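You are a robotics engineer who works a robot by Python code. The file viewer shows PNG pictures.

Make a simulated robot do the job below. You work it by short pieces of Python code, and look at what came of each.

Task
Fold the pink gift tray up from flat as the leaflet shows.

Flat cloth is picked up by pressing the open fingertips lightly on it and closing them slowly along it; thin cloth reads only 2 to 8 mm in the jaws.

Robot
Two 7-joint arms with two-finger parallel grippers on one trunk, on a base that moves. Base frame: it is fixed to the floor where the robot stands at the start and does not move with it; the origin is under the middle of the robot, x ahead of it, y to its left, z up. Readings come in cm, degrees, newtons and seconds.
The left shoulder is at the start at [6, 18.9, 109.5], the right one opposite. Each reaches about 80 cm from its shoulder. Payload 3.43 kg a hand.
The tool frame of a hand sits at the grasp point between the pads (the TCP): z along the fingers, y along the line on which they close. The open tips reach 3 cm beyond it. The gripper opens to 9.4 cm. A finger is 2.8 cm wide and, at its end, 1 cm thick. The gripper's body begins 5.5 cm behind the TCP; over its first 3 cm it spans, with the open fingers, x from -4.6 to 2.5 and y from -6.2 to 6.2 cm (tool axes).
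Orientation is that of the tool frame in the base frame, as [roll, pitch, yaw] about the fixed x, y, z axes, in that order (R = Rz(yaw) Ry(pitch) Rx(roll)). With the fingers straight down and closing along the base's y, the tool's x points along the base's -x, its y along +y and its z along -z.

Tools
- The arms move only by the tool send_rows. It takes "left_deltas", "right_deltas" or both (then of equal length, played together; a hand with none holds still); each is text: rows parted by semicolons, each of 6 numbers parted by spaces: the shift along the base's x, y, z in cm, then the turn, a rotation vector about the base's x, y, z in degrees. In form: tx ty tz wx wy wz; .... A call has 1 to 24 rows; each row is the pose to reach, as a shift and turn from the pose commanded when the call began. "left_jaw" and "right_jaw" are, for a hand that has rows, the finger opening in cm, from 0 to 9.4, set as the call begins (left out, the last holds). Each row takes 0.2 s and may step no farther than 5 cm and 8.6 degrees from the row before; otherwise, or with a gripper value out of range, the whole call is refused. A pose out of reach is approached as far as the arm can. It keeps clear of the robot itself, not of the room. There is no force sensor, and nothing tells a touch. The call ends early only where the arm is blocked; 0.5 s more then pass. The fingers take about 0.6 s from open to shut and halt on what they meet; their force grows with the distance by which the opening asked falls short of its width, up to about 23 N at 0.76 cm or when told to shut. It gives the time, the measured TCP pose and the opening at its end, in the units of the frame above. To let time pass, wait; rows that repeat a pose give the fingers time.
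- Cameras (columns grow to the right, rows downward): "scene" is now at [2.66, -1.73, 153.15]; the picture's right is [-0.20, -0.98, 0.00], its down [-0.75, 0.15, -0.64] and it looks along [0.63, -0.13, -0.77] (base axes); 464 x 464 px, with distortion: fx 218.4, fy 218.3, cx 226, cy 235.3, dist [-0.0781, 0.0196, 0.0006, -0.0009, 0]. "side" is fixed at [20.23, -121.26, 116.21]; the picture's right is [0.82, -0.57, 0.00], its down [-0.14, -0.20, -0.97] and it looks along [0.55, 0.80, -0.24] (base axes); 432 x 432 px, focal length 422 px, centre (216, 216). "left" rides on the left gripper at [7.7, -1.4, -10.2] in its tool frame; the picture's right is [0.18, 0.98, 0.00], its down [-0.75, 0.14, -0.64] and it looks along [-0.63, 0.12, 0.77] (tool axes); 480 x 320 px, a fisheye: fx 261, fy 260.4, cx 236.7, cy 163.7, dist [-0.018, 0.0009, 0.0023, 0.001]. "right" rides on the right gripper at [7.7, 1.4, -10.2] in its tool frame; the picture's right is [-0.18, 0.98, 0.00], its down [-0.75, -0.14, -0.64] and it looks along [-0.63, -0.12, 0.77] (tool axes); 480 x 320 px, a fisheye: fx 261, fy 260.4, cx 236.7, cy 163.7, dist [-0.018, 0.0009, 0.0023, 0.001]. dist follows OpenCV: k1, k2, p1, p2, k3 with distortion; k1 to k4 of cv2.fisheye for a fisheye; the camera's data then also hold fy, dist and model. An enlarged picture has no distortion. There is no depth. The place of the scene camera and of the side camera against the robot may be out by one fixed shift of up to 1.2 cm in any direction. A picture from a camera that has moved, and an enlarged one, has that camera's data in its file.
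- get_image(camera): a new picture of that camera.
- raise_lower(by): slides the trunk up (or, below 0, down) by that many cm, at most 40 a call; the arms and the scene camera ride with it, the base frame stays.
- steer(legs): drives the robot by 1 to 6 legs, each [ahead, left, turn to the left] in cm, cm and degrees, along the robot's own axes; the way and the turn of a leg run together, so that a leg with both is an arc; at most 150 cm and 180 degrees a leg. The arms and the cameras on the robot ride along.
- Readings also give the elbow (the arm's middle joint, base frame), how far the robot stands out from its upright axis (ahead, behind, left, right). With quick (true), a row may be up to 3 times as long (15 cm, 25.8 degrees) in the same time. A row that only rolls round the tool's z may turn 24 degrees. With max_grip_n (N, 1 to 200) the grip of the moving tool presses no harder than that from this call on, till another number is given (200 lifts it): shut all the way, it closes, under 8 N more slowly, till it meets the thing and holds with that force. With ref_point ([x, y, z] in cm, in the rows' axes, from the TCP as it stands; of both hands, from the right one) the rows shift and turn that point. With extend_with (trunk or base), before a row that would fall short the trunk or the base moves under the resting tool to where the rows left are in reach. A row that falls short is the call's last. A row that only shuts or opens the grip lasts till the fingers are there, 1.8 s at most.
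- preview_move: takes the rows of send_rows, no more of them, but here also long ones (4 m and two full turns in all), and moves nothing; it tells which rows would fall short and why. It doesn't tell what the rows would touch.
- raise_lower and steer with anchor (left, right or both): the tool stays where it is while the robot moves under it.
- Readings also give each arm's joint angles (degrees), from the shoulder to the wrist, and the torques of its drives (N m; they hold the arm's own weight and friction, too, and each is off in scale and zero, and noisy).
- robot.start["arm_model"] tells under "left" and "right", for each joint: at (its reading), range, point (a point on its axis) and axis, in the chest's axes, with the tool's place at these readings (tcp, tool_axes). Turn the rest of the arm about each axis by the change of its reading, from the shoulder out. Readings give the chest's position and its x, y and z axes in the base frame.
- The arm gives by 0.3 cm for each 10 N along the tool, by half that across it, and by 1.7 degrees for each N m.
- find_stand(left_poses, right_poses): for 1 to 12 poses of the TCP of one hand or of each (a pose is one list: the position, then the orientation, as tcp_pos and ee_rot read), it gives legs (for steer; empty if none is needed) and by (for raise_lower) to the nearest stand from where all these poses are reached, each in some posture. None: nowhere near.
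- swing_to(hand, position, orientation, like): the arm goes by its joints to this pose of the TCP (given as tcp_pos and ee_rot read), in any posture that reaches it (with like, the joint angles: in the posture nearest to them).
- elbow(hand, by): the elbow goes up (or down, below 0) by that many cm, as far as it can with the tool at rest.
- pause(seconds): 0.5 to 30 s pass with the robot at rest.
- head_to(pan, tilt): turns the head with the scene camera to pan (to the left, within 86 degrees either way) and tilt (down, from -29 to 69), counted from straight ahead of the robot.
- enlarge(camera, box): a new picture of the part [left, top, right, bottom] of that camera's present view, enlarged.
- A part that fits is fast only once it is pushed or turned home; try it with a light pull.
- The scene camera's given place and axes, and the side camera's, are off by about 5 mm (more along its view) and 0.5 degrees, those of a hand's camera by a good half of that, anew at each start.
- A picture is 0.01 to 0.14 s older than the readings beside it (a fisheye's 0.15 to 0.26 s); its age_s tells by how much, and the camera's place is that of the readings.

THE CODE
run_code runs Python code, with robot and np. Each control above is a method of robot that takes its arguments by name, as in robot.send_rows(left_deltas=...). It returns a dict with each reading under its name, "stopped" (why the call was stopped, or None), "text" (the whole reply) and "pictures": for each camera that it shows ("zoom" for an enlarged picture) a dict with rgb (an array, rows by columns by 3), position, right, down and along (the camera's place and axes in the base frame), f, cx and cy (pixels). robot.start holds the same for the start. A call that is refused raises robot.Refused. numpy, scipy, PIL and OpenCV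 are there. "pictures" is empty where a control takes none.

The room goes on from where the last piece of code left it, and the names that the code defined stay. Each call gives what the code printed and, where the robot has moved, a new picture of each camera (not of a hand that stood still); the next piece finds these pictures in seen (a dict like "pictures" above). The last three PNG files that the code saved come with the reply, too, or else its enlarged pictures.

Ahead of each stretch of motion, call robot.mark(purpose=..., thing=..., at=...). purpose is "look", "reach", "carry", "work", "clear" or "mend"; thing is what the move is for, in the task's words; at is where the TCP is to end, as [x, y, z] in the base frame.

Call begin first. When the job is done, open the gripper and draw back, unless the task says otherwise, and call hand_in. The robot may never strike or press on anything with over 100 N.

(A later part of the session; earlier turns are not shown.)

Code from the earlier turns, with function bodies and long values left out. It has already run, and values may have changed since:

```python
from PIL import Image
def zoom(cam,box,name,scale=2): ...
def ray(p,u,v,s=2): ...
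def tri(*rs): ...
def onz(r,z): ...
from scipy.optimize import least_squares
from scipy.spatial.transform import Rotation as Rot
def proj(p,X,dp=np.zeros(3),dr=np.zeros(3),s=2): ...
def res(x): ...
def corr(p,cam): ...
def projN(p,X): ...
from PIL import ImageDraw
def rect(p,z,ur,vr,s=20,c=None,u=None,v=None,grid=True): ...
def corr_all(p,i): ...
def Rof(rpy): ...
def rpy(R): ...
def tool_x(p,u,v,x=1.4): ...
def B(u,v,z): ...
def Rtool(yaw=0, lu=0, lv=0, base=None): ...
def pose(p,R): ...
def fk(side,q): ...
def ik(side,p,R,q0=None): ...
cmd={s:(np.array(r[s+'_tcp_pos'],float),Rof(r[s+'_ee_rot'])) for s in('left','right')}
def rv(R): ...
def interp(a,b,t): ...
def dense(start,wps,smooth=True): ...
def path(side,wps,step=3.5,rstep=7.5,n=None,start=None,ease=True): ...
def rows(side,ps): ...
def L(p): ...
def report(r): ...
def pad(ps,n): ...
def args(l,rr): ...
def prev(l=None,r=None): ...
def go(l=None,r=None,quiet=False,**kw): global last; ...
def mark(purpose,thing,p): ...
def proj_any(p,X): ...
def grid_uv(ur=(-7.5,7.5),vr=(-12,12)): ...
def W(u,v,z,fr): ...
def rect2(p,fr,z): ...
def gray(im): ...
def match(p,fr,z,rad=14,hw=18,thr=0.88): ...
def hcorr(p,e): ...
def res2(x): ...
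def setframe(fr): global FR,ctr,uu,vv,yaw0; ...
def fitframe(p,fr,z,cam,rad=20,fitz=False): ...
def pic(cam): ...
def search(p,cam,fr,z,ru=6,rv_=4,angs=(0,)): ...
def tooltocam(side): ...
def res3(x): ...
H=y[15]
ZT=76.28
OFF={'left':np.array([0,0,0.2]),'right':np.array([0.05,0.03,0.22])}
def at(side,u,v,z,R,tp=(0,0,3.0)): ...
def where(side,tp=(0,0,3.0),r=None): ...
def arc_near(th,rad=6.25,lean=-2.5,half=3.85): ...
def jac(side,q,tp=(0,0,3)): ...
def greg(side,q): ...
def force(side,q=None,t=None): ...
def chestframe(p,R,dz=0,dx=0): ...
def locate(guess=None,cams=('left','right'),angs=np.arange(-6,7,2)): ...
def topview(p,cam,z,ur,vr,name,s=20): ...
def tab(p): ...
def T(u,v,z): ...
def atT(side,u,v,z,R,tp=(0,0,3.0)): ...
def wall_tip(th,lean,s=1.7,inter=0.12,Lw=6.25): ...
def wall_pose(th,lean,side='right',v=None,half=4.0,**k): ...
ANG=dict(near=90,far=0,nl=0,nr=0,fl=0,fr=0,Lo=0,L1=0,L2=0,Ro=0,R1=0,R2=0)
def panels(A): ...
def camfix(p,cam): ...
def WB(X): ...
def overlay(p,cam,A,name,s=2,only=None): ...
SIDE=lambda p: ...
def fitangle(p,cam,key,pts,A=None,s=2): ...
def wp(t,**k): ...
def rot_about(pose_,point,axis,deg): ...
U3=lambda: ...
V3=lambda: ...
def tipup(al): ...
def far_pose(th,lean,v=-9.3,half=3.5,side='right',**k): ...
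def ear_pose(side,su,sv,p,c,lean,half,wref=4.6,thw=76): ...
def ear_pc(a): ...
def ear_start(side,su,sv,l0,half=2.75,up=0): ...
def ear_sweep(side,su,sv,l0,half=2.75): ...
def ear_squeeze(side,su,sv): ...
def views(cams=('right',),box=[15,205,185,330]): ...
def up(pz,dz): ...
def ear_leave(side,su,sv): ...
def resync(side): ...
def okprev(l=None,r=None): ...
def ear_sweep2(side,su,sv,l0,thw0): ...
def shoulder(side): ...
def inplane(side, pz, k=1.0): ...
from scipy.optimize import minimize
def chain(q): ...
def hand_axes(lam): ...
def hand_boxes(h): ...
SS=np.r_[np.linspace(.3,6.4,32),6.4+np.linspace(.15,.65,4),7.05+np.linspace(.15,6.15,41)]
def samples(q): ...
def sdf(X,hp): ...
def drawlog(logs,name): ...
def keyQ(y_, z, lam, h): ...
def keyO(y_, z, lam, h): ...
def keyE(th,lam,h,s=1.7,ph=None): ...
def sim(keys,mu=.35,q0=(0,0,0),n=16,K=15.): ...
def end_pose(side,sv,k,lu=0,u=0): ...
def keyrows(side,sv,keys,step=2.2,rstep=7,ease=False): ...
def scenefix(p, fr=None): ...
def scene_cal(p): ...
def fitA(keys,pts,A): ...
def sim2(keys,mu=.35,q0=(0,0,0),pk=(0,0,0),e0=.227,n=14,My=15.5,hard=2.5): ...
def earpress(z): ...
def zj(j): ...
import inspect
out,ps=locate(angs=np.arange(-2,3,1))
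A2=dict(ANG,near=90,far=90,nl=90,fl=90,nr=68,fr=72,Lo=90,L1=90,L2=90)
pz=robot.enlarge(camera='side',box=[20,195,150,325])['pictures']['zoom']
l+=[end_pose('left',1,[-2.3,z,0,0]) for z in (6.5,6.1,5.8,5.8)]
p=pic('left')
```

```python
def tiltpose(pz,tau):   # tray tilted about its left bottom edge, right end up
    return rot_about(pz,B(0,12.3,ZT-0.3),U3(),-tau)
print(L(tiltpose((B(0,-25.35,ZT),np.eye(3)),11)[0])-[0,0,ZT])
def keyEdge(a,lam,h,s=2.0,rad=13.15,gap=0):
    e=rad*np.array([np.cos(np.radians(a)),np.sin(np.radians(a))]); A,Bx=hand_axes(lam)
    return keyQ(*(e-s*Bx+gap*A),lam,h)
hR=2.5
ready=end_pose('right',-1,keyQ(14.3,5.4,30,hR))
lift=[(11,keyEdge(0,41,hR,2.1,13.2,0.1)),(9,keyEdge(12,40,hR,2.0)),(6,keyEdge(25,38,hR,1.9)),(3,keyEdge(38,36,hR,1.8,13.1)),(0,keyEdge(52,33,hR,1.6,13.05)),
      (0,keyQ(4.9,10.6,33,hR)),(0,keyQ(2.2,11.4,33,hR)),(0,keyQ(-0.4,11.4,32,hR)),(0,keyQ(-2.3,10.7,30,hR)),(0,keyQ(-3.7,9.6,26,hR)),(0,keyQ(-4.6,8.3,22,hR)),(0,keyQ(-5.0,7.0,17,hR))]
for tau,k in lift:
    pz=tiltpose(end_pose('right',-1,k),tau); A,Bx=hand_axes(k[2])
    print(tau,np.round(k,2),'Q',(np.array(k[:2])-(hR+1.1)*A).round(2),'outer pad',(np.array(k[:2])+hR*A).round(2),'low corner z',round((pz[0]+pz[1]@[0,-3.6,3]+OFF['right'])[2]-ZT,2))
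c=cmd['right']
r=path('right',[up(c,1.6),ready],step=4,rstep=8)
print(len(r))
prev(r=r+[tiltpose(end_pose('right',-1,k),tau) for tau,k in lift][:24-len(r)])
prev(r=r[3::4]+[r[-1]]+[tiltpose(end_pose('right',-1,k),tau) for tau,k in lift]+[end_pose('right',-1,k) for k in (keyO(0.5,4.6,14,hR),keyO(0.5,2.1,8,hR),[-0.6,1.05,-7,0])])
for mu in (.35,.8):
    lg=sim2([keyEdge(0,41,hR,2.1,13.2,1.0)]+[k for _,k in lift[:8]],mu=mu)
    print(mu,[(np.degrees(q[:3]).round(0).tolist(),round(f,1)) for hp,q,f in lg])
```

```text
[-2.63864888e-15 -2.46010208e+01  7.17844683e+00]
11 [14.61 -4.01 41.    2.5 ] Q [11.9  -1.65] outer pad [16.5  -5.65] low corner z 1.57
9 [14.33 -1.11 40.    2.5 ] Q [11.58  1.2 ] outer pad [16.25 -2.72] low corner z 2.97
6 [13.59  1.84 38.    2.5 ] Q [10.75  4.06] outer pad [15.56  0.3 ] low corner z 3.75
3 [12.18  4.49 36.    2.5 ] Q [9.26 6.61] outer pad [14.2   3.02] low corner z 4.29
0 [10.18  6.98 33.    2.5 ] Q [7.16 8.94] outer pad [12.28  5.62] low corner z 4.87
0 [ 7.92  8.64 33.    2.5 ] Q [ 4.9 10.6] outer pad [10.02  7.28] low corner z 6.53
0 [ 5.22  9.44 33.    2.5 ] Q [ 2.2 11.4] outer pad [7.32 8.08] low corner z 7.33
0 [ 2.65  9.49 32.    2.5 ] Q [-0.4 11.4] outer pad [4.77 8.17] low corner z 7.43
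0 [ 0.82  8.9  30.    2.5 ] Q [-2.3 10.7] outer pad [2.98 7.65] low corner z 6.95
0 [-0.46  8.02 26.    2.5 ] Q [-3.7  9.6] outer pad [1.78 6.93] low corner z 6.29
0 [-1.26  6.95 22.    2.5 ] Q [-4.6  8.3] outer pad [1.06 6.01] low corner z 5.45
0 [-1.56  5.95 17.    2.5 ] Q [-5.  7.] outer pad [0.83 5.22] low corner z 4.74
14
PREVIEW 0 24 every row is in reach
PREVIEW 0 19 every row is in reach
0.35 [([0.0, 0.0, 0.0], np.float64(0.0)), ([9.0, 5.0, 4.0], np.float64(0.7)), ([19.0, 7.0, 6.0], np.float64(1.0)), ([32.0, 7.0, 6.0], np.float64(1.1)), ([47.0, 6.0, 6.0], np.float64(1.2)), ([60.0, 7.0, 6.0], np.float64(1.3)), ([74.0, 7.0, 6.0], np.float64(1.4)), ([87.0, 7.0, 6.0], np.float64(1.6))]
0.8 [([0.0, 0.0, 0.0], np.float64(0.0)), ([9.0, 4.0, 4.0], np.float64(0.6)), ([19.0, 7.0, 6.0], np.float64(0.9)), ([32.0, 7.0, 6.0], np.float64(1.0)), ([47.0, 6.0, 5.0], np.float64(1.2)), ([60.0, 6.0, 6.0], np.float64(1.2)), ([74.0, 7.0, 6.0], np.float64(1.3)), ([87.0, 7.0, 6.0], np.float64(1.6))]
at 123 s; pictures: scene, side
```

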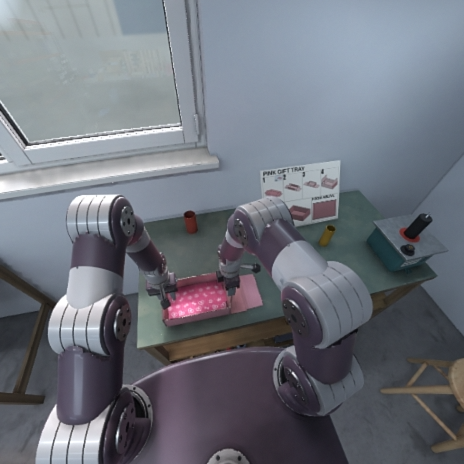

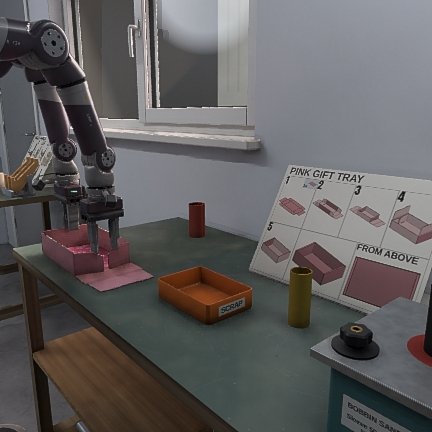

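```python
c=cmd['right']
mid=interp(up(c,2.2),ready,0.55); mid=(np.array([mid[0][0],mid[0][1],ZT+9.6]),mid[1])
r=path('right',[up(c,2.2),mid,ready],step=4,rstep=8.2)
l=path('left',[end_pose('left',1,[-2.3,7.2,0,0]),end_pose('left',1,[-1.7,7.6,0,0]),end_pose('left',1,[-0.3,7.6,0,0]),end_pose('left',1,[0.15,7.0,0,0]),end_pose('left',1,[0.15,1.05,0,0])],step=1.6)
print(len(l),len(r))
for p,R in r: print((L(p+R@[0,0,3.])-[0,0,ZT]).round(1),end=' ')
okprev(l,r)
mark('reach','right end flap of the pink gift tray',r[-1][0])
o=go(l,r)
print(where('left'),where('right'))
zoom('side',[20,195,190,365],'a.png')
p=pic('right'); Image.fromarray(p['rgb']).resize((960,640),Image.LANCZOS).save('b.png')
p=pic('left'); Image.fromarray(p['rgb']).resize((960,640),Image.LANCZOS).save('c.png')
```

```text
8 14
[  0.  -13.6   7.1] [ -0.1 -14.8   7.3] [ -0.2 -16.1   7.2] [ -0.2 -17.4   7.1] [ -0.3 -18.7   7. ] [ -0.3 -19.9   6.9] [ -0.3 -21.2   6.8] [ -0.3 -22.5   6.7] [ -0.3 -23.8   6.1] [ -0.3 -25.    5.4] [ -0.2 -26.3   4.8] [ -0.2 -27.6   4.2] [ -0.1 -28.9   3.5] [ -0.1 -29.6   3.2] PREVIEW 8 14 every row is in reach
left uvz [2.000e-02 1.177e+01 8.014e+01] err [ 0.02 -0.33  0.16] rot err [ 0.3 -0.4  0.1] jaw 3.01 q [-7.4, 63.0, -2.3, 115.0, -3.0, 3.8, 9.9] tq [-0.01, -15.62, -7.97, -0.06, 0.19, 0.07, 0.02]
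right uvz [ -0.28 -30.93  82.32] err [-0.23  0.17  0.21] rot err [-0.2 -0.   0.5] jaw 4.31 q [29.7, 42.3, 46.4, 70.3, 38.8, 43.7, -63.3] tq [0.04, -12.81, -7.69, -2.52, 0.21, 0.53, -0.02]
t 126.9 stopped None chest [14.67, -13.18, 115.7]
[ 0.05 11.78  0.86] [ -0.29 -29.43   3.44]
at 127 s; pictures: scene, right, left, side, a.png, b.png, c.png
```

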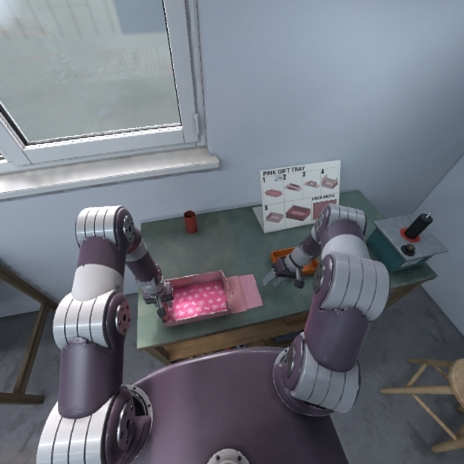

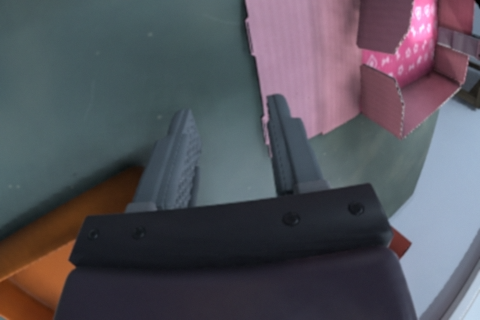

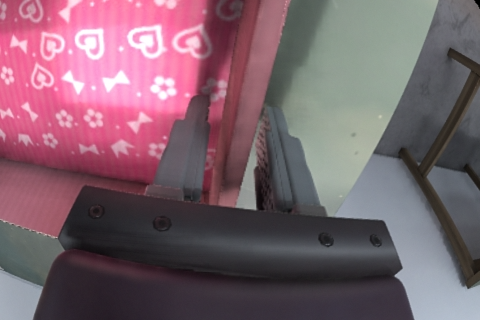

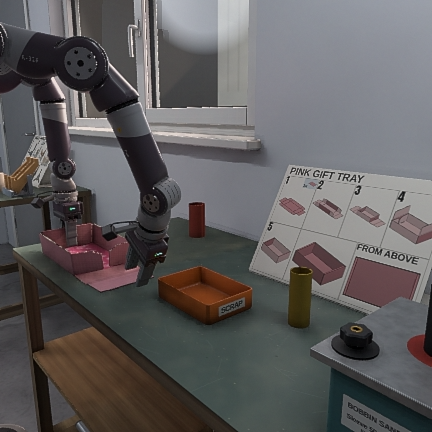

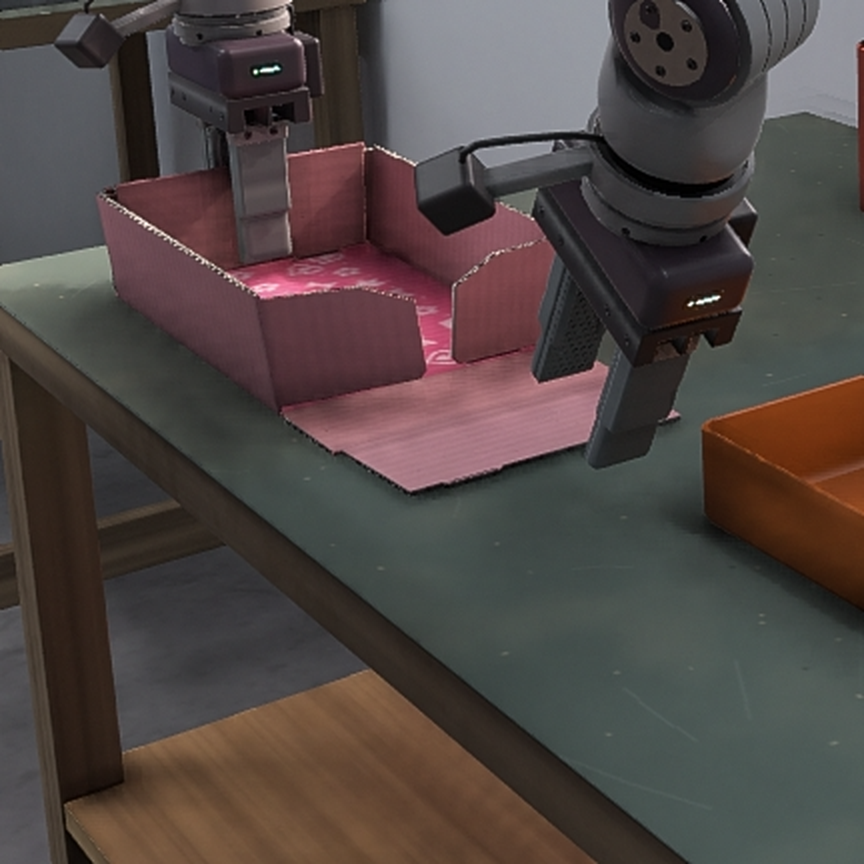

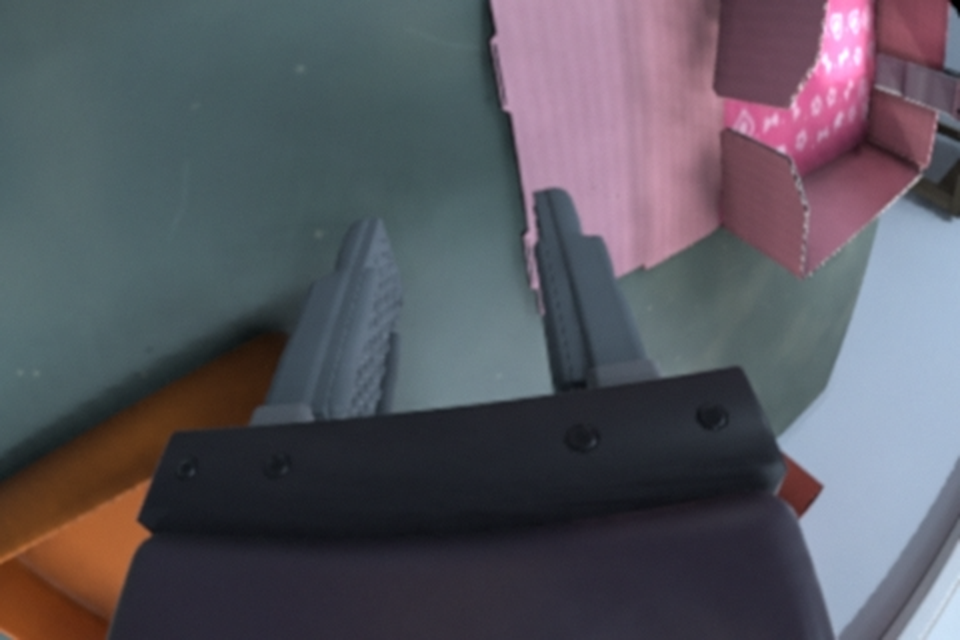

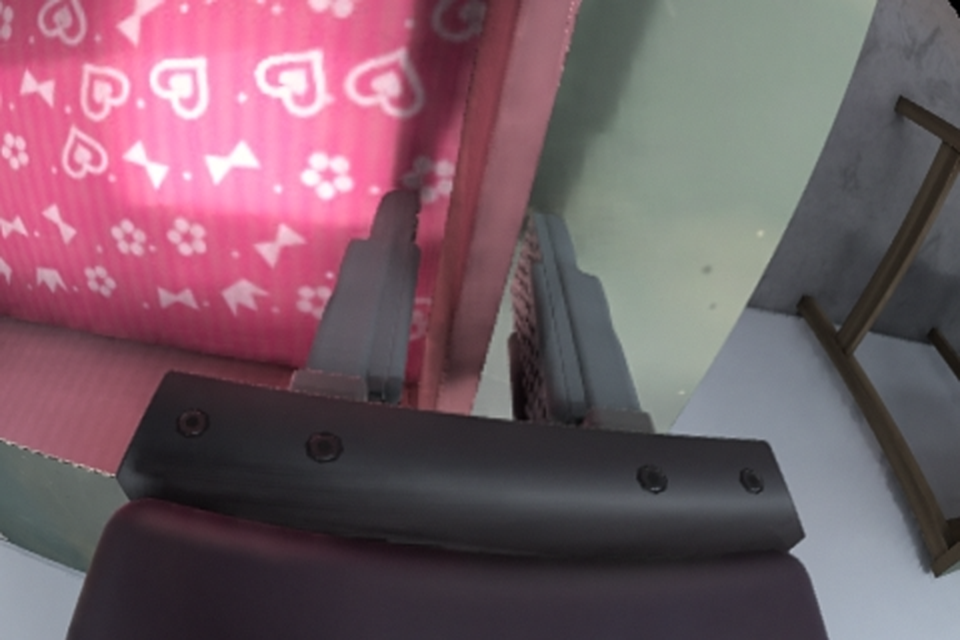

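```python
hold=cmd['left']
l=[hold]+[up(tiltpose(hold,t),0.15*min(1,t/3)) for t in (1.2,3.6,6.2,8.8,10.4,11)]
r=[cmd['right']]*len(l)
okprev(l,r)
mark('work','pink gift tray (tilt it to lift the right flap off the bench)',l[-1][0])
o=go(l,r,left_jaw=0,right_jaw=5.0,max_grip_n=30)
print(where('left'),where('right'))
zoom('side',[20,175,190,345],'a.png')
p=pic('right'); Image.fromarray(p['rgb']).resize((960,640),Image.LANCZOS).save('b.png')
zoom('scene',[140,220,320,400],'c.png')
```

```text
PREVIEW 7 7 every row is in reach
left uvz [ 0.09 12.61 80.18] err [ 0.08 -0.26  0.09] rot err [ 0.1 -0.3  0.2] jaw 1.32 q [0.4, 46.9, 29.4, 95.7, 55.4, 13.3, -55.4] tq [0.37, -14.54, -8.71, -0.77, 0.19, 0.33, 0.02]
right uvz [ -0.28 -30.96  82.32] err [-0.23  0.13  0.21] rot err [-0.1  0.1  0.5] jaw 5.04 q [29.8, 42.4, 46.3, 70.2, 38.7, 43.8, -63.2] tq [-0.03, -13.14, -7.7, -2.49, 0.23, 0.51, -0.02]
t 129.0 stopped None chest [14.67, -13.18, 115.7]
[ 0.1  12.04  0.95] [ -0.3  -29.47   3.44]
at 129 s; pictures: scene, right, left, side, a.png, b.png, c.png
```

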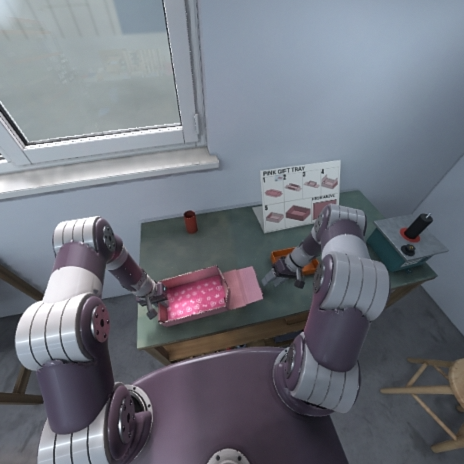

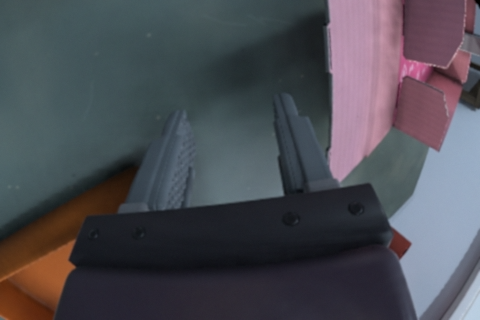

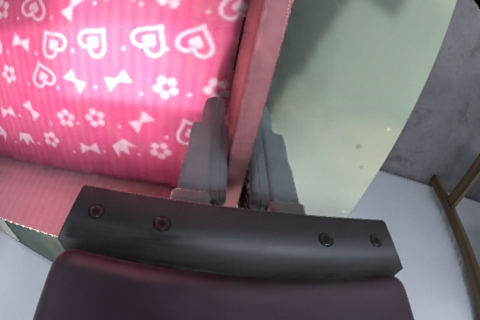

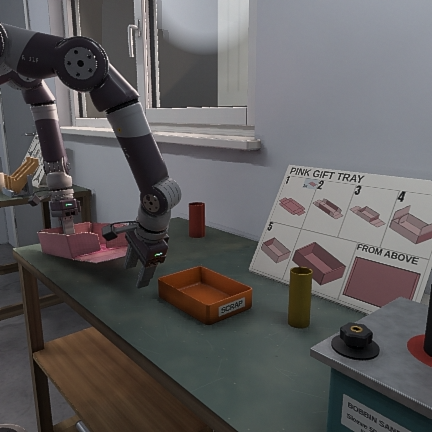

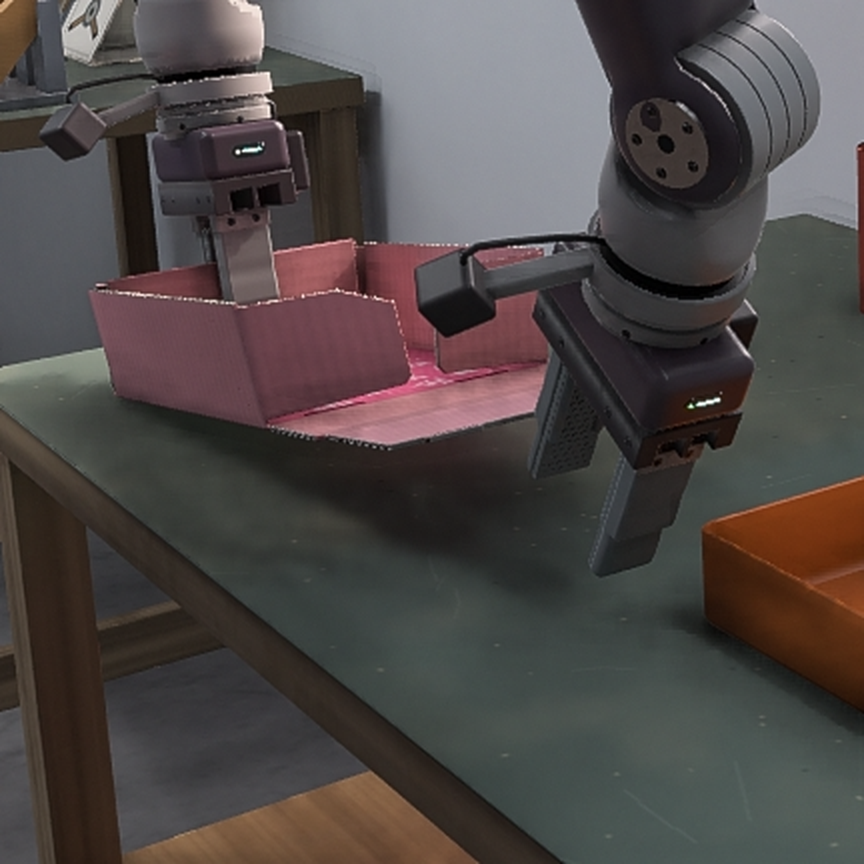

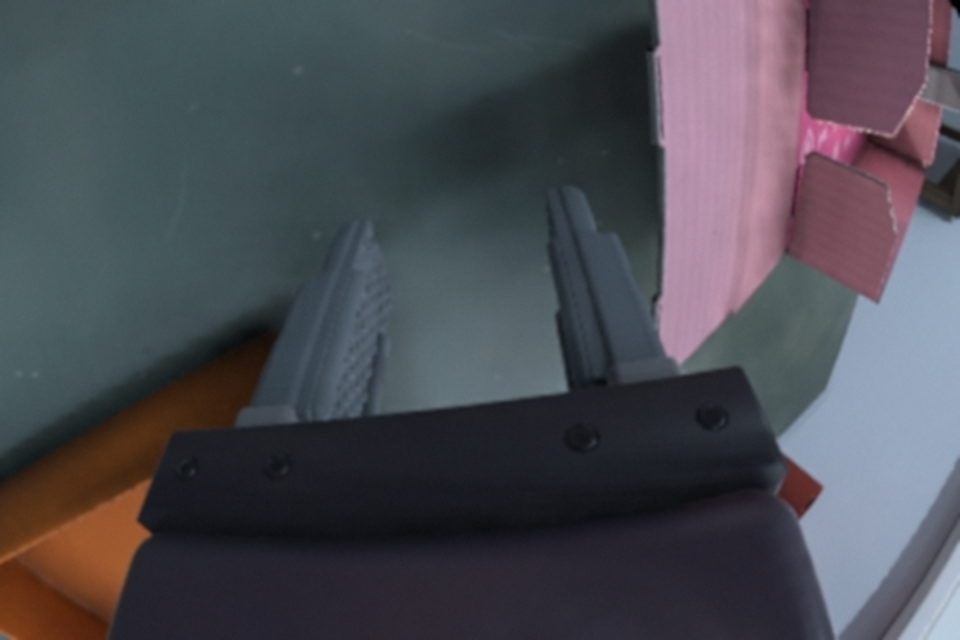

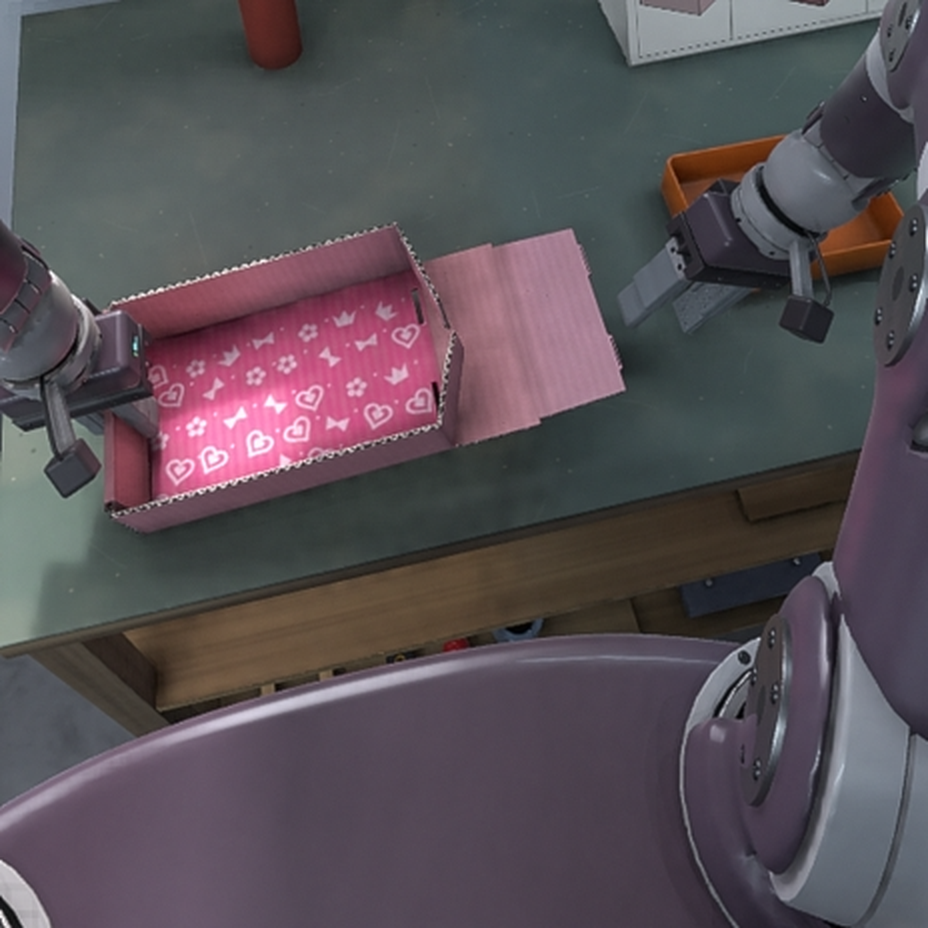

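```python
def tiltX(X,tau,dz=0):
    P=B(0,12.3,ZT-0.3); P=P+[0,0,H-ZT]; Q=Rot.from_rotvec(-U3()*np.radians(tau)).as_matrix(); return P+(X-P)@Q.T+[0,0,dz]
def overlayT(p,cam,A,name,tau,s=2,only=None):
    q=camfix(p,cam); im=Image.fromarray(p['rgb']); im=im.resize((im.width*s,im.height*s),Image.LANCZOS); d=ImageDraw.Draw(im)
    for k,poly in panels(A).items():
        if only and k not in only: continue
        for a,b in zip(poly,np.roll(poly,-1,0)):
            X=tiltX(WB(a+np.linspace(0,1,12)[:,None]*(b-a)),tau,0.1); x_,y_=proj_any(q,X)
            d.line(list(zip((x_+.5)*s-.5,(y_+.5)*s-.5)),fill=(0,255,255),width=1)
    im.save(name)
ANG.update(near=90,far=90,nl=90,fl=90,nr=76,fr=78,Lo=90,L1=90,L2=90)
pz=robot.enlarge(camera='side',box=[20,195,150,325])['pictures']['zoom']
overlayT(pz,'side',ANG,'a.png',11,only=['near','far','nr','fr','Ro','R2'])
overlayT(pic('right'),'right',ANG,'b.png',11,only=['near','far','nr','fr','Ro','R2'])
```

```text
at 129 s; pictures: a.png, b.png
```

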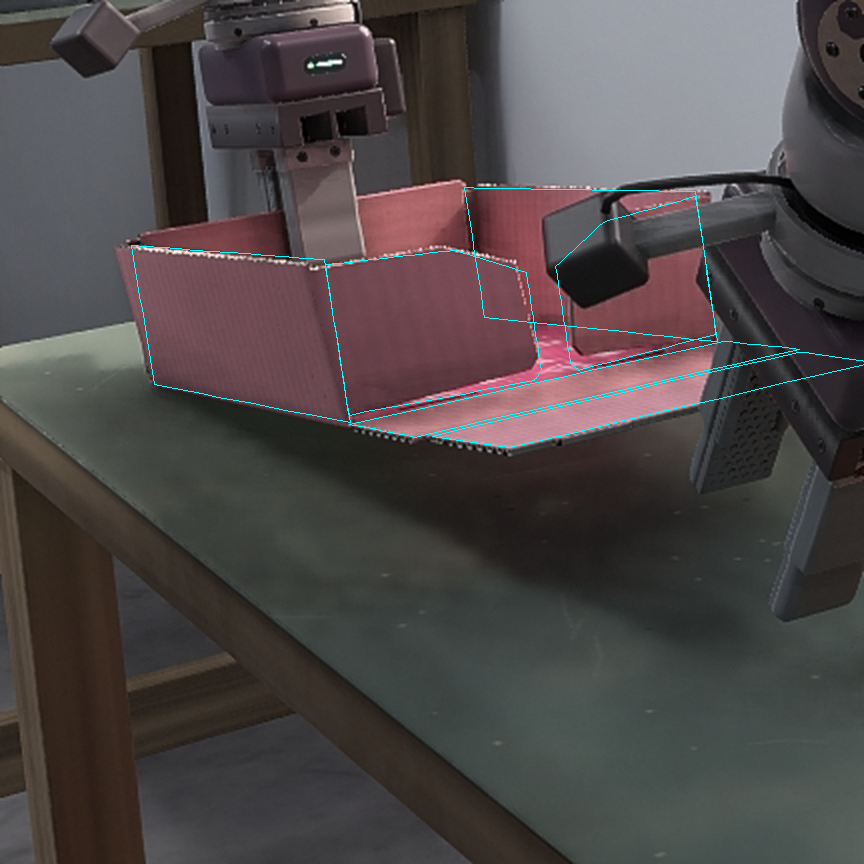

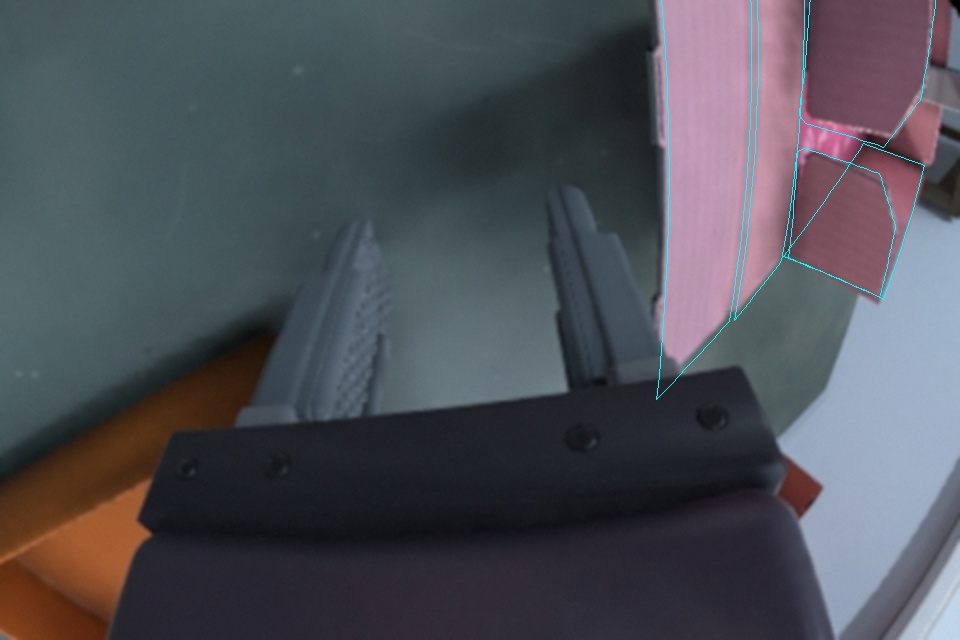

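```python
from scipy.interpolate import PchipInterpolator
KK=np.array([[t,*k] for t,k in lift]); ii=np.arange(len(KK)); F=PchipInterpolator(ii,KK)
ss=[0,0.55,1.2,1.9,2.6,3.3,4.0,4.7,5.4,6.0,6.3]
r=[interp(cmd['right'],tiltpose(end_pose('right',-1,KK[0,1:]),11),0.5)]; l=[cmd['left']]
for s_ in ss:
    k=F(s_); r.append(tiltpose(end_pose('right',-1,k[1:]),k[0])); l.append(up(tiltpose(hold,k[0]),0.15*min(1,k[0]/3)))
okprev(l,r)
mark('work','right end wall of the pink gift tray (fold it up)',r[-1][0])
o=go(l,r)
print(where('left'),where('right'))
zoom('side',[20,175,170,325],'a.png')
p=pic('right'); Image.fromarray(p['rgb']).resize((960,640),Image.LANCZOS).save('b.png')
zoom('scene',[140,230,290,380],'c.png')
```

```text
PREVIEW 12 12 every row is in reach
left uvz [ 0.17 12.03 80.28] err [ 0.17 -0.07  0.3 ] rot err [ 0.1 -0.5  0.1] jaw 1.32 q [-7.0, 63.5, -3.4, 115.5, -2.1, 3.6, 8.6] tq [-0.01, -15.6, -7.87, -0.1, 0.13, 0.01, 0.07]
right uvz [ -0.15 -17.61  88.23] err [-0.1   0.61  0.33] rot err [ 0.2  0.1 -0. ] jaw 5.04 q [12.1, 25.6, 52.3, 82.9, 54.9, 40.7, -60.8] tq [0.38, -10.84, -7.56, -2.74, 0.29, 0.62, -0.06]
t 132.0 stopped None chest [14.67, -13.14, 115.7]
[ 0.19 12.03  1.  ] [ -0.16 -15.97   9.44]
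at 132 s; pictures: scene, right, left, side, a.png, b.png, c.png
```

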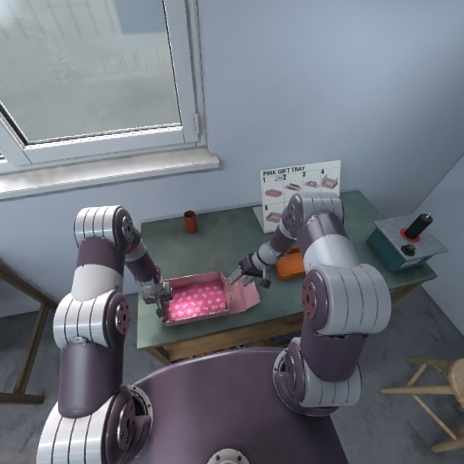

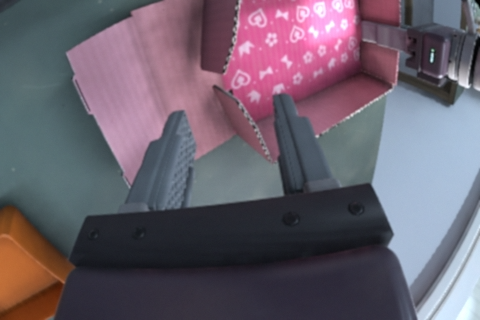

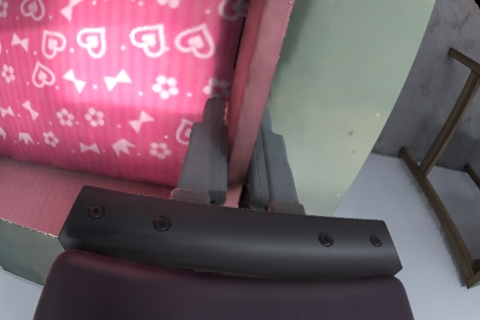

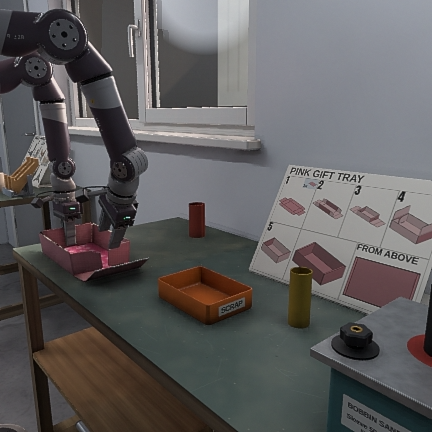

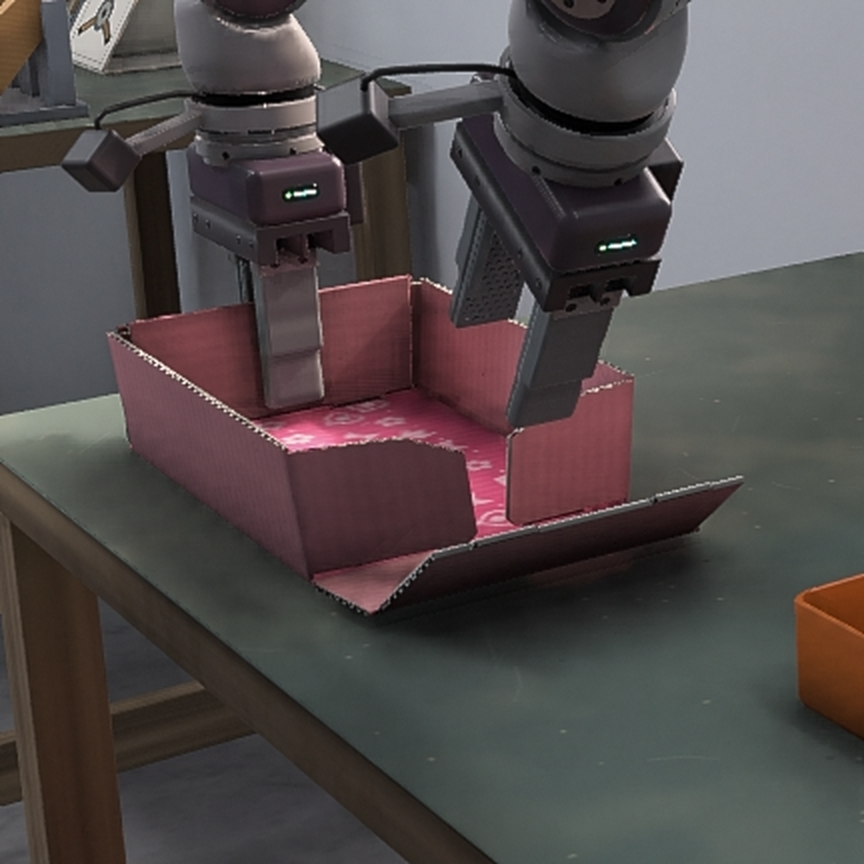

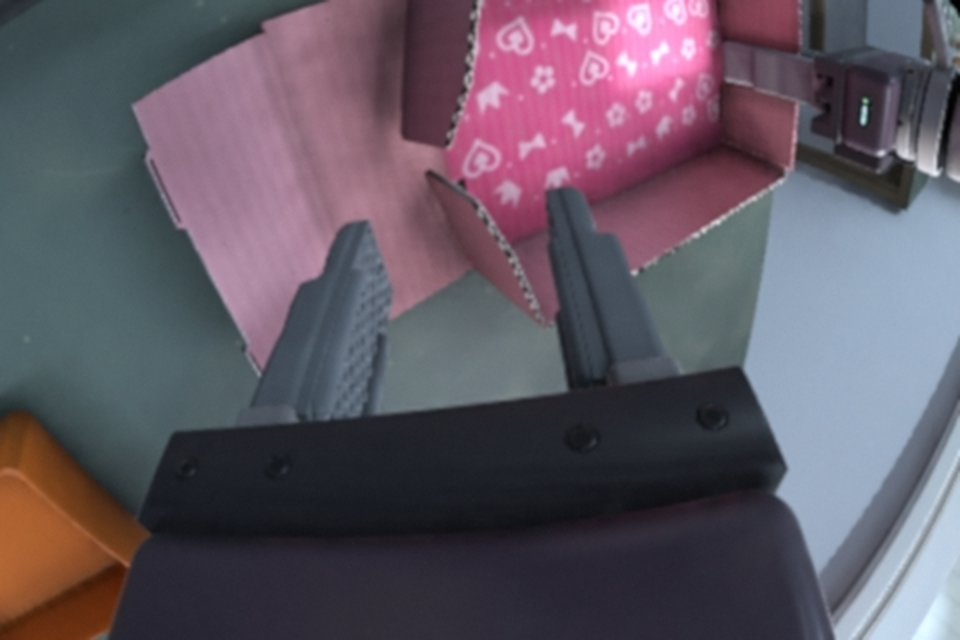

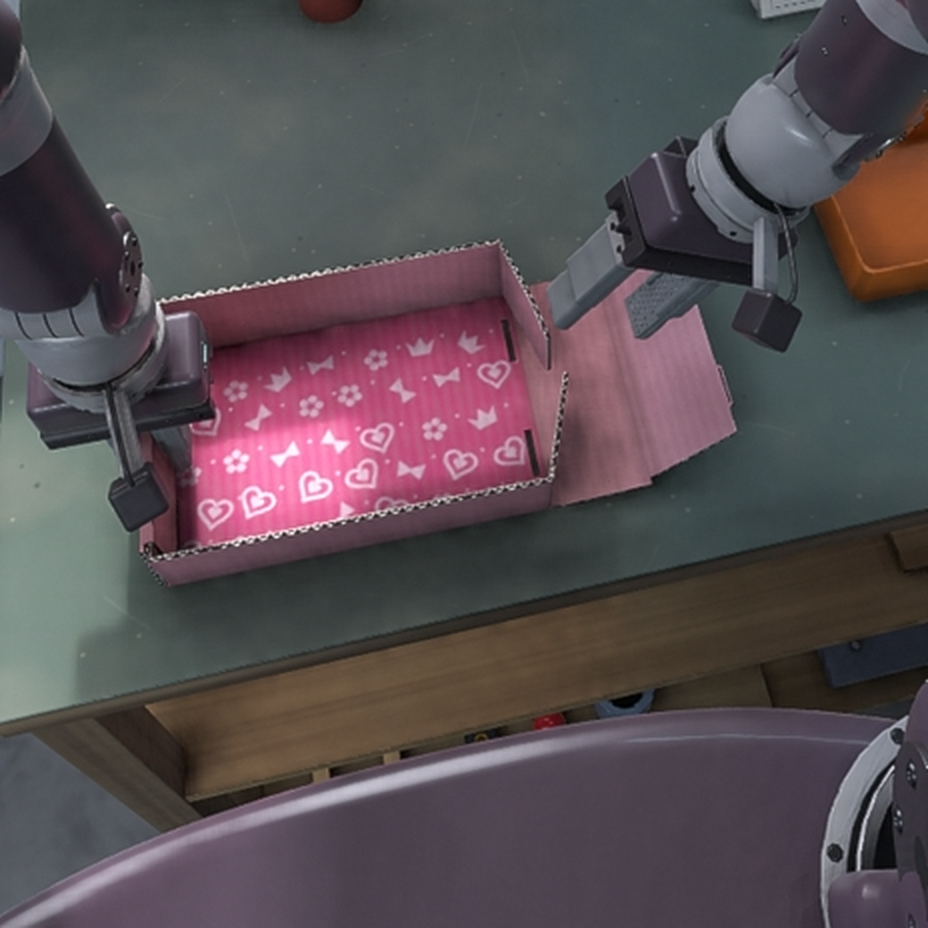

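```python
out,ps=locate(angs=np.arange(-2,3,1))
for c,f in out.items(): print(c, L(np.array([f[0],f[1],0]))[:2].round(2), f[2])
pz=robot.enlarge(camera='side',box=[20,175,170,325])['pictures']['zoom']; q=camfix(pz,'side'); qr=camfix(ps['right'],'right')
ANG.update(near=84,far=84,Ro=7,R1=17,R2=17)
fitA(['Ro','R1','R2'],[(q,'Ro',2,366,610),(q,'R2',2,433,551),(q,'R2',1,743,479),(qr,'R2',2,133,105),(qr,'Ro',2,262,22)],ANG)
overlay(pz,'side',ANG,'a.png',only=['near','far','nr','fr','Ro','R1','R2'])
overlay(ps['right'],'right',ANG,'b.png',only=['near','far','nr','fr','Ro','R1','R2'])
```

```text
left n 104 frame [55.17 -6.66  4.38] z 75.94 rms 0.38
right n 86 frame [55.04 -6.16  4.71] z 75.94 rms 0.31
left [0.03 0.14] 4.377253600770116
right [-0.05  0.64] 4.707511309465472
{'Ro': np.float64(11.1), 'R1': np.float64(-70.7), 'R2': np.float64(101.5)} 4.9
at 132 s; pictures: a.png, b.png
```

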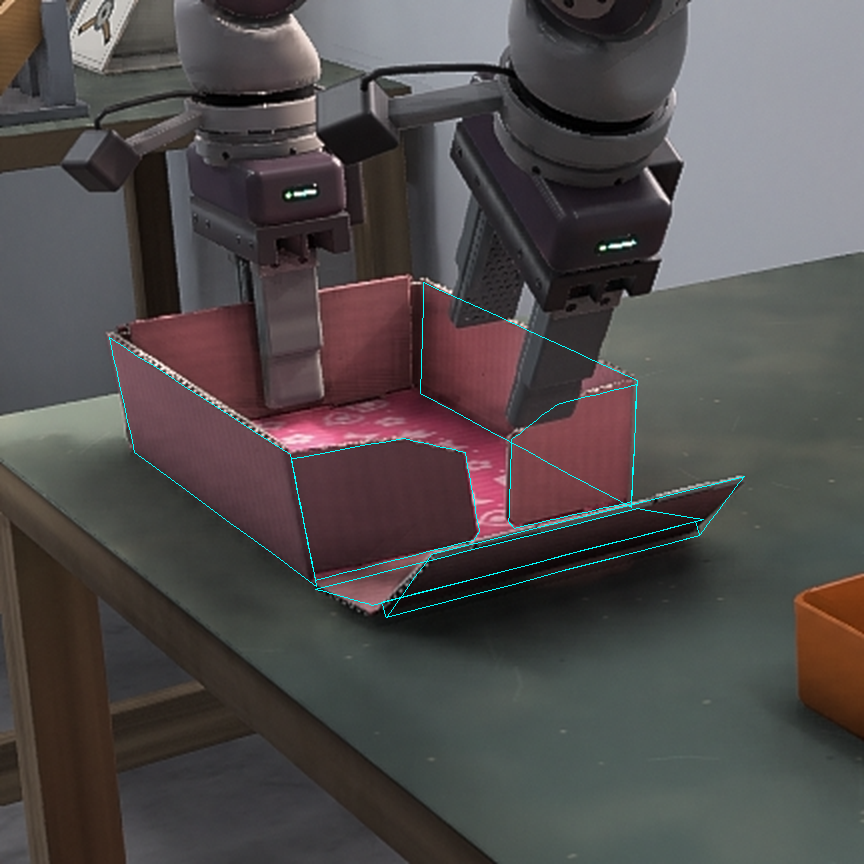

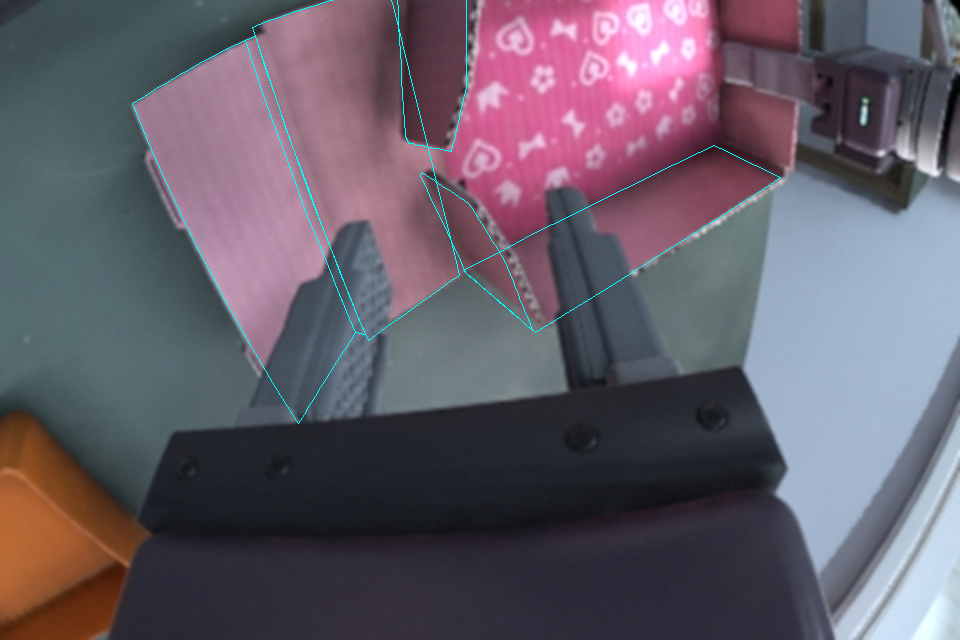

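```python
setframe([55.06,-6.28,4.62])
pts=[(q,'Ro',2,366,610),(q,'R2',2,433,551),(q,'R2',1,743,479),(qr,'R2',2,133,105),(qr,'Ro',2,262,22)]
def f(x):
    pn=panels(dict(ANG,Ro=x[0],R1=x[1]/2,R2=x[1]/2)); r=[]
    for q_,k,i,u,v in pts:
        a,b=proj_any(q_,WB(pn[k][i])); r+=[a-u/2,b-v/2]
    return r
s=least_squares(f,[7,34]); print(s.x,np.round(s.fun,1)); ANG.update(Ro=s.x[0],R1=s.x[1]/2,R2=s.x[1]/2)
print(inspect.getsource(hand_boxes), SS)
def sim3(keys,mu=.5,q0=(0,0,0),pk=(0,0,0),n=12,My=(15.5,9,9),hard=2.5):
    My=np.array(My,float); ty=np.radians(13); q=np.radians(q0).astype(float); peak=np.maximum(np.radians(pk),ty); log=[]; hp0=np.array(keys[0],float); kc=60
    sc=np.array([.1,.2,.2])
    for k0,k1 in zip(keys[:-1],keys[1:]):
        for t in np.arange(1,n+1)/n:
            hp=np.array(k0)+(np.array(k1)-np.array(k0))*t
            d0,a0,b0=sdf(samples(q),hp0); N0=kc*np.maximum(-d0,0); act=N0>0
            rest=np.minimum(peak-ty,peak/2); hd=hard*My/15.5; Mp=My+hd*(peak-1); kk=Mp/(peak-rest)
            def E(xs):
                x=xs*sc; e=0
                for i in range(3):
                    e+= .5*kk[i]*(peak[i]-rest[i])**2+Mp[i]*(x[i]-peak[i])+.5*hd[i]*(x[i]-peak[i])**2 if x[i]>peak[i] else .5*kk[i]*(x[i]-rest[i])**2
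                X=samples(x); d,a,b=sdf(X,hp); e+=.5*kc*np.sum(np.maximum(-d,0)**2)
                if act.any():
                    da=(a-a0)-np.sign(a0)*(hp[3]-hp0[3]); e+=mu*np.sum(N0[act]*np.sqrt(da[act]**2+(b-b0)[act]**2+1e-3))
                e+=3000*max(0,-x[0])**2+3000*max(0,x[0]-np.pi/2)**2
                return e
            for rep in range(6):
                xs=q/sc; q=minimize(E,xs,method='SLSQP',bounds=list(zip(xs-.2,xs+.2)),options=dict(maxiter=30,ftol=1e-7)).x*sc
                if np.abs(q/sc-xs).max()<.19: break
            peak=np.maximum(peak,q); hp0=hp
        log.append((hp,np.r_[q,0,0],kc*np.maximum(-sdf(samples(q),hp)[0],0).sum(),peak.copy()))
    return log
sh=np.array([-0.1,0.1,0,0])
for My in ((15.5,15.5,15.5),(15.5,11,11),(15.5,9,9),(15.5,7.5,7.5)):
  for mu in (.4,1.0):
    lg=sim3([np.array(keyEdge(0,41,hR,2.1,13.2,1.0))]+[np.array(k)+sh for _,k in lift[:7]],mu=mu,My=My)
    print(My,mu,[np.degrees([q[0],q[1]+q[2]]).round(0).astype(int).tolist() for hp,q,f_,pk in lg],np.degrees(lg[-1][3]).round())
```

```text
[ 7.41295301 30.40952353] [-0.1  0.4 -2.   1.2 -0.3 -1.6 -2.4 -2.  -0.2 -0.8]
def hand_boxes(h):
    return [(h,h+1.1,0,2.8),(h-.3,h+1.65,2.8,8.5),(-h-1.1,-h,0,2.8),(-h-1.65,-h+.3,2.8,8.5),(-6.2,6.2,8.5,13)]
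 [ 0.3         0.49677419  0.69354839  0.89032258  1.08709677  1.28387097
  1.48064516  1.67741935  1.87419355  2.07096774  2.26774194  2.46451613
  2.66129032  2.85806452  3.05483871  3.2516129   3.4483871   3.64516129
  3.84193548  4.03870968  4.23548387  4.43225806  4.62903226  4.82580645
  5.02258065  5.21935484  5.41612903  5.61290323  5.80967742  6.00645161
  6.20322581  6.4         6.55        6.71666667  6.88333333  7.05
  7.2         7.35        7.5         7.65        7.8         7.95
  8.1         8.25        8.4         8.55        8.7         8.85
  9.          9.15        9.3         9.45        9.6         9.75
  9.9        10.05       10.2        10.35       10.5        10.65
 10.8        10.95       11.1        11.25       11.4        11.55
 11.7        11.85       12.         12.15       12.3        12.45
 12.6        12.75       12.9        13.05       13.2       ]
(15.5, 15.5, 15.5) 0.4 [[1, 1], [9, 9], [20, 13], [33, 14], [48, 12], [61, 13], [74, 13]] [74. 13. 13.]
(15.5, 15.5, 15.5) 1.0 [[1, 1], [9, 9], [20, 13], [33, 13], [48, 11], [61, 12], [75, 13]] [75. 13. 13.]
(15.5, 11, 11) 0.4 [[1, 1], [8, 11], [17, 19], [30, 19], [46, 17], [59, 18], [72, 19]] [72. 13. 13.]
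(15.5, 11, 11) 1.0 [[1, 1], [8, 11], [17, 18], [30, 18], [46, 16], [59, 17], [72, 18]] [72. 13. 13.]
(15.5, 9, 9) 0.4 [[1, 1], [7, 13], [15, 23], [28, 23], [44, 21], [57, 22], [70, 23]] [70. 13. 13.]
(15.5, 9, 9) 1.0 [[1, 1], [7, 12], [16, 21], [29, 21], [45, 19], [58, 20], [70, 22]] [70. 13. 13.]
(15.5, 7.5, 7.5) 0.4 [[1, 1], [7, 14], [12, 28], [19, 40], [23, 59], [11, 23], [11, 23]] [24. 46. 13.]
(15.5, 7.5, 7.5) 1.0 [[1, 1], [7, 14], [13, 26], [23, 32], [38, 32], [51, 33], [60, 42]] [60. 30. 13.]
at 132 s; pictures: none, as the robot has not moved
```

```python
def polarQ(a,rad,lam,h=0): return keyQ(rad*np.cos(np.radians(a)),rad*np.sin(np.radians(a)),lam,h)
KB=[keyQ(13.0,5.2,30,0),keyQ(11.6,2.7,30,0),keyQ(9.6,2.4,29,0),polarQ(20,8.15,28),polarQ(35,8.05,28),polarQ(50,8.05,29),polarQ(65,8.05,30),polarQ(80,8.05,32),polarQ(91,8.1,34),polarQ(99,8.2,35)]
kopen=[*KB[-1][:3],2.5]
KC=[kopen,keyO(1.4,5.3,32,2.5),keyO(0.7,5.0,24,2.5),keyO(0.5,4.5,15,2.5),keyO(0.45,3.4,12,2.5),keyO(0.5,2.2,8,2.5)]
logs=[]
for My,mu,sh in (((15.5,7,7),.5,(0,0)),((15.5,6,6),1.0,(-.4,.3)),((15.5,10,10),.4,(.4,.3)),((15.5,7,7),.8,(.3,-.3)),((15.5,5.5,5.5),.3,(0,.3))):
    lg=sim3([np.array(k)+[*sh,0,0] for k in KB+KC],mu=mu,My=My,q0=(7.4,15,15),pk=(21,30,30),n=10); logs.append(lg)
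    print(My,mu,sh,[(*np.degrees([q_[0],q_[1]+q_[2]]).round(0).astype(int).tolist(),round(float(f_),1)) for hp,q_,f_,pk in lg])
drawlog(logs[:3],'a.png')
```

```text
(15.5, 7, 7) 0.5 (0, 0) [(8, 30, 0.0), (10, 39, 0.3), (14, 51, 1.0), (26, 49, 2.3), (42, 46, 2.2), (56, 46, 2.1), (71, 47, 2.4), (82, 47, 2.3), (90, 48, 2.3), (86, 59, 1.5), (77, 86, 1.5), (83, 94, 2.8), (85, 106, 3.1), (84, 121, 3.0), (85, 135, 3.1)]
(15.5, 6, 6) 1.0 (-0.4, 0.3) [(8, 30, 0.0), (-1, 56, 15.0), (0, 86, 2.5), (16, 84, 1.3), (20, 95, 1.1), (15, 108, 0.7), (8, 73, 0.0), (8, 59, 0.0), (8, 59, 0.0), (8, 59, 0.0), (8, 59, 0.0), (8, 59, 0.0), (8, 59, 0.0), (8, 59, 0.0), (8, 59, 0.0)]
(15.5, 10, 10) 0.4 (0.4, 0.3) [(8, 30, 0.0), (10, 37, 0.4), (15, 47, 0.8), (23, 50, 2.1), (39, 44, 2.0), (53, 44, 2.1), (68, 45, 2.4), (78, 45, 2.3), (86, 45, 2.4), (87, 51, 1.5), (84, 71, 2.5), (89, 83, 2.6), (81, 106, 2.8), (79, 122, 3.3), (81, 136, 3.2)]
(15.5, 7, 7) 0.8 (0.3, -0.3) [(8, 30, 0.0), (10, 37, 0.3), (12, 49, 0.7), (22, 52, 2.0), (37, 52, 2.7), (52, 54, 3.2), (67, 57, 3.6), (79, 56, 3.9), (89, 51, 3.2), (88, 56, 1.3), (85, 79, 2.0), (85, 96, 1.7), (81, 113, 2.3), (81, 127, 2.2), (81, 140, 2.4)]
(15.5, 5.5, 5.5) 0.3 (0, 0.3) [(8, 30, 0.0), (10, 40, 0.3), (14, 53, 0.9), (25, 55, 2.0), (25, 80, 1.4), (22, 98, 1.0), (19, 109, 0.8), (15, 57, 0.0), (15, 57, 0.0), (15, 57, 0.0), (15, 57, 0.0), (15, 57, 0.0), (15, 57, 0.0), (15, 57, 0.0), (15, 57, 0.0)]
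at 132 s; pictures: a.png
```

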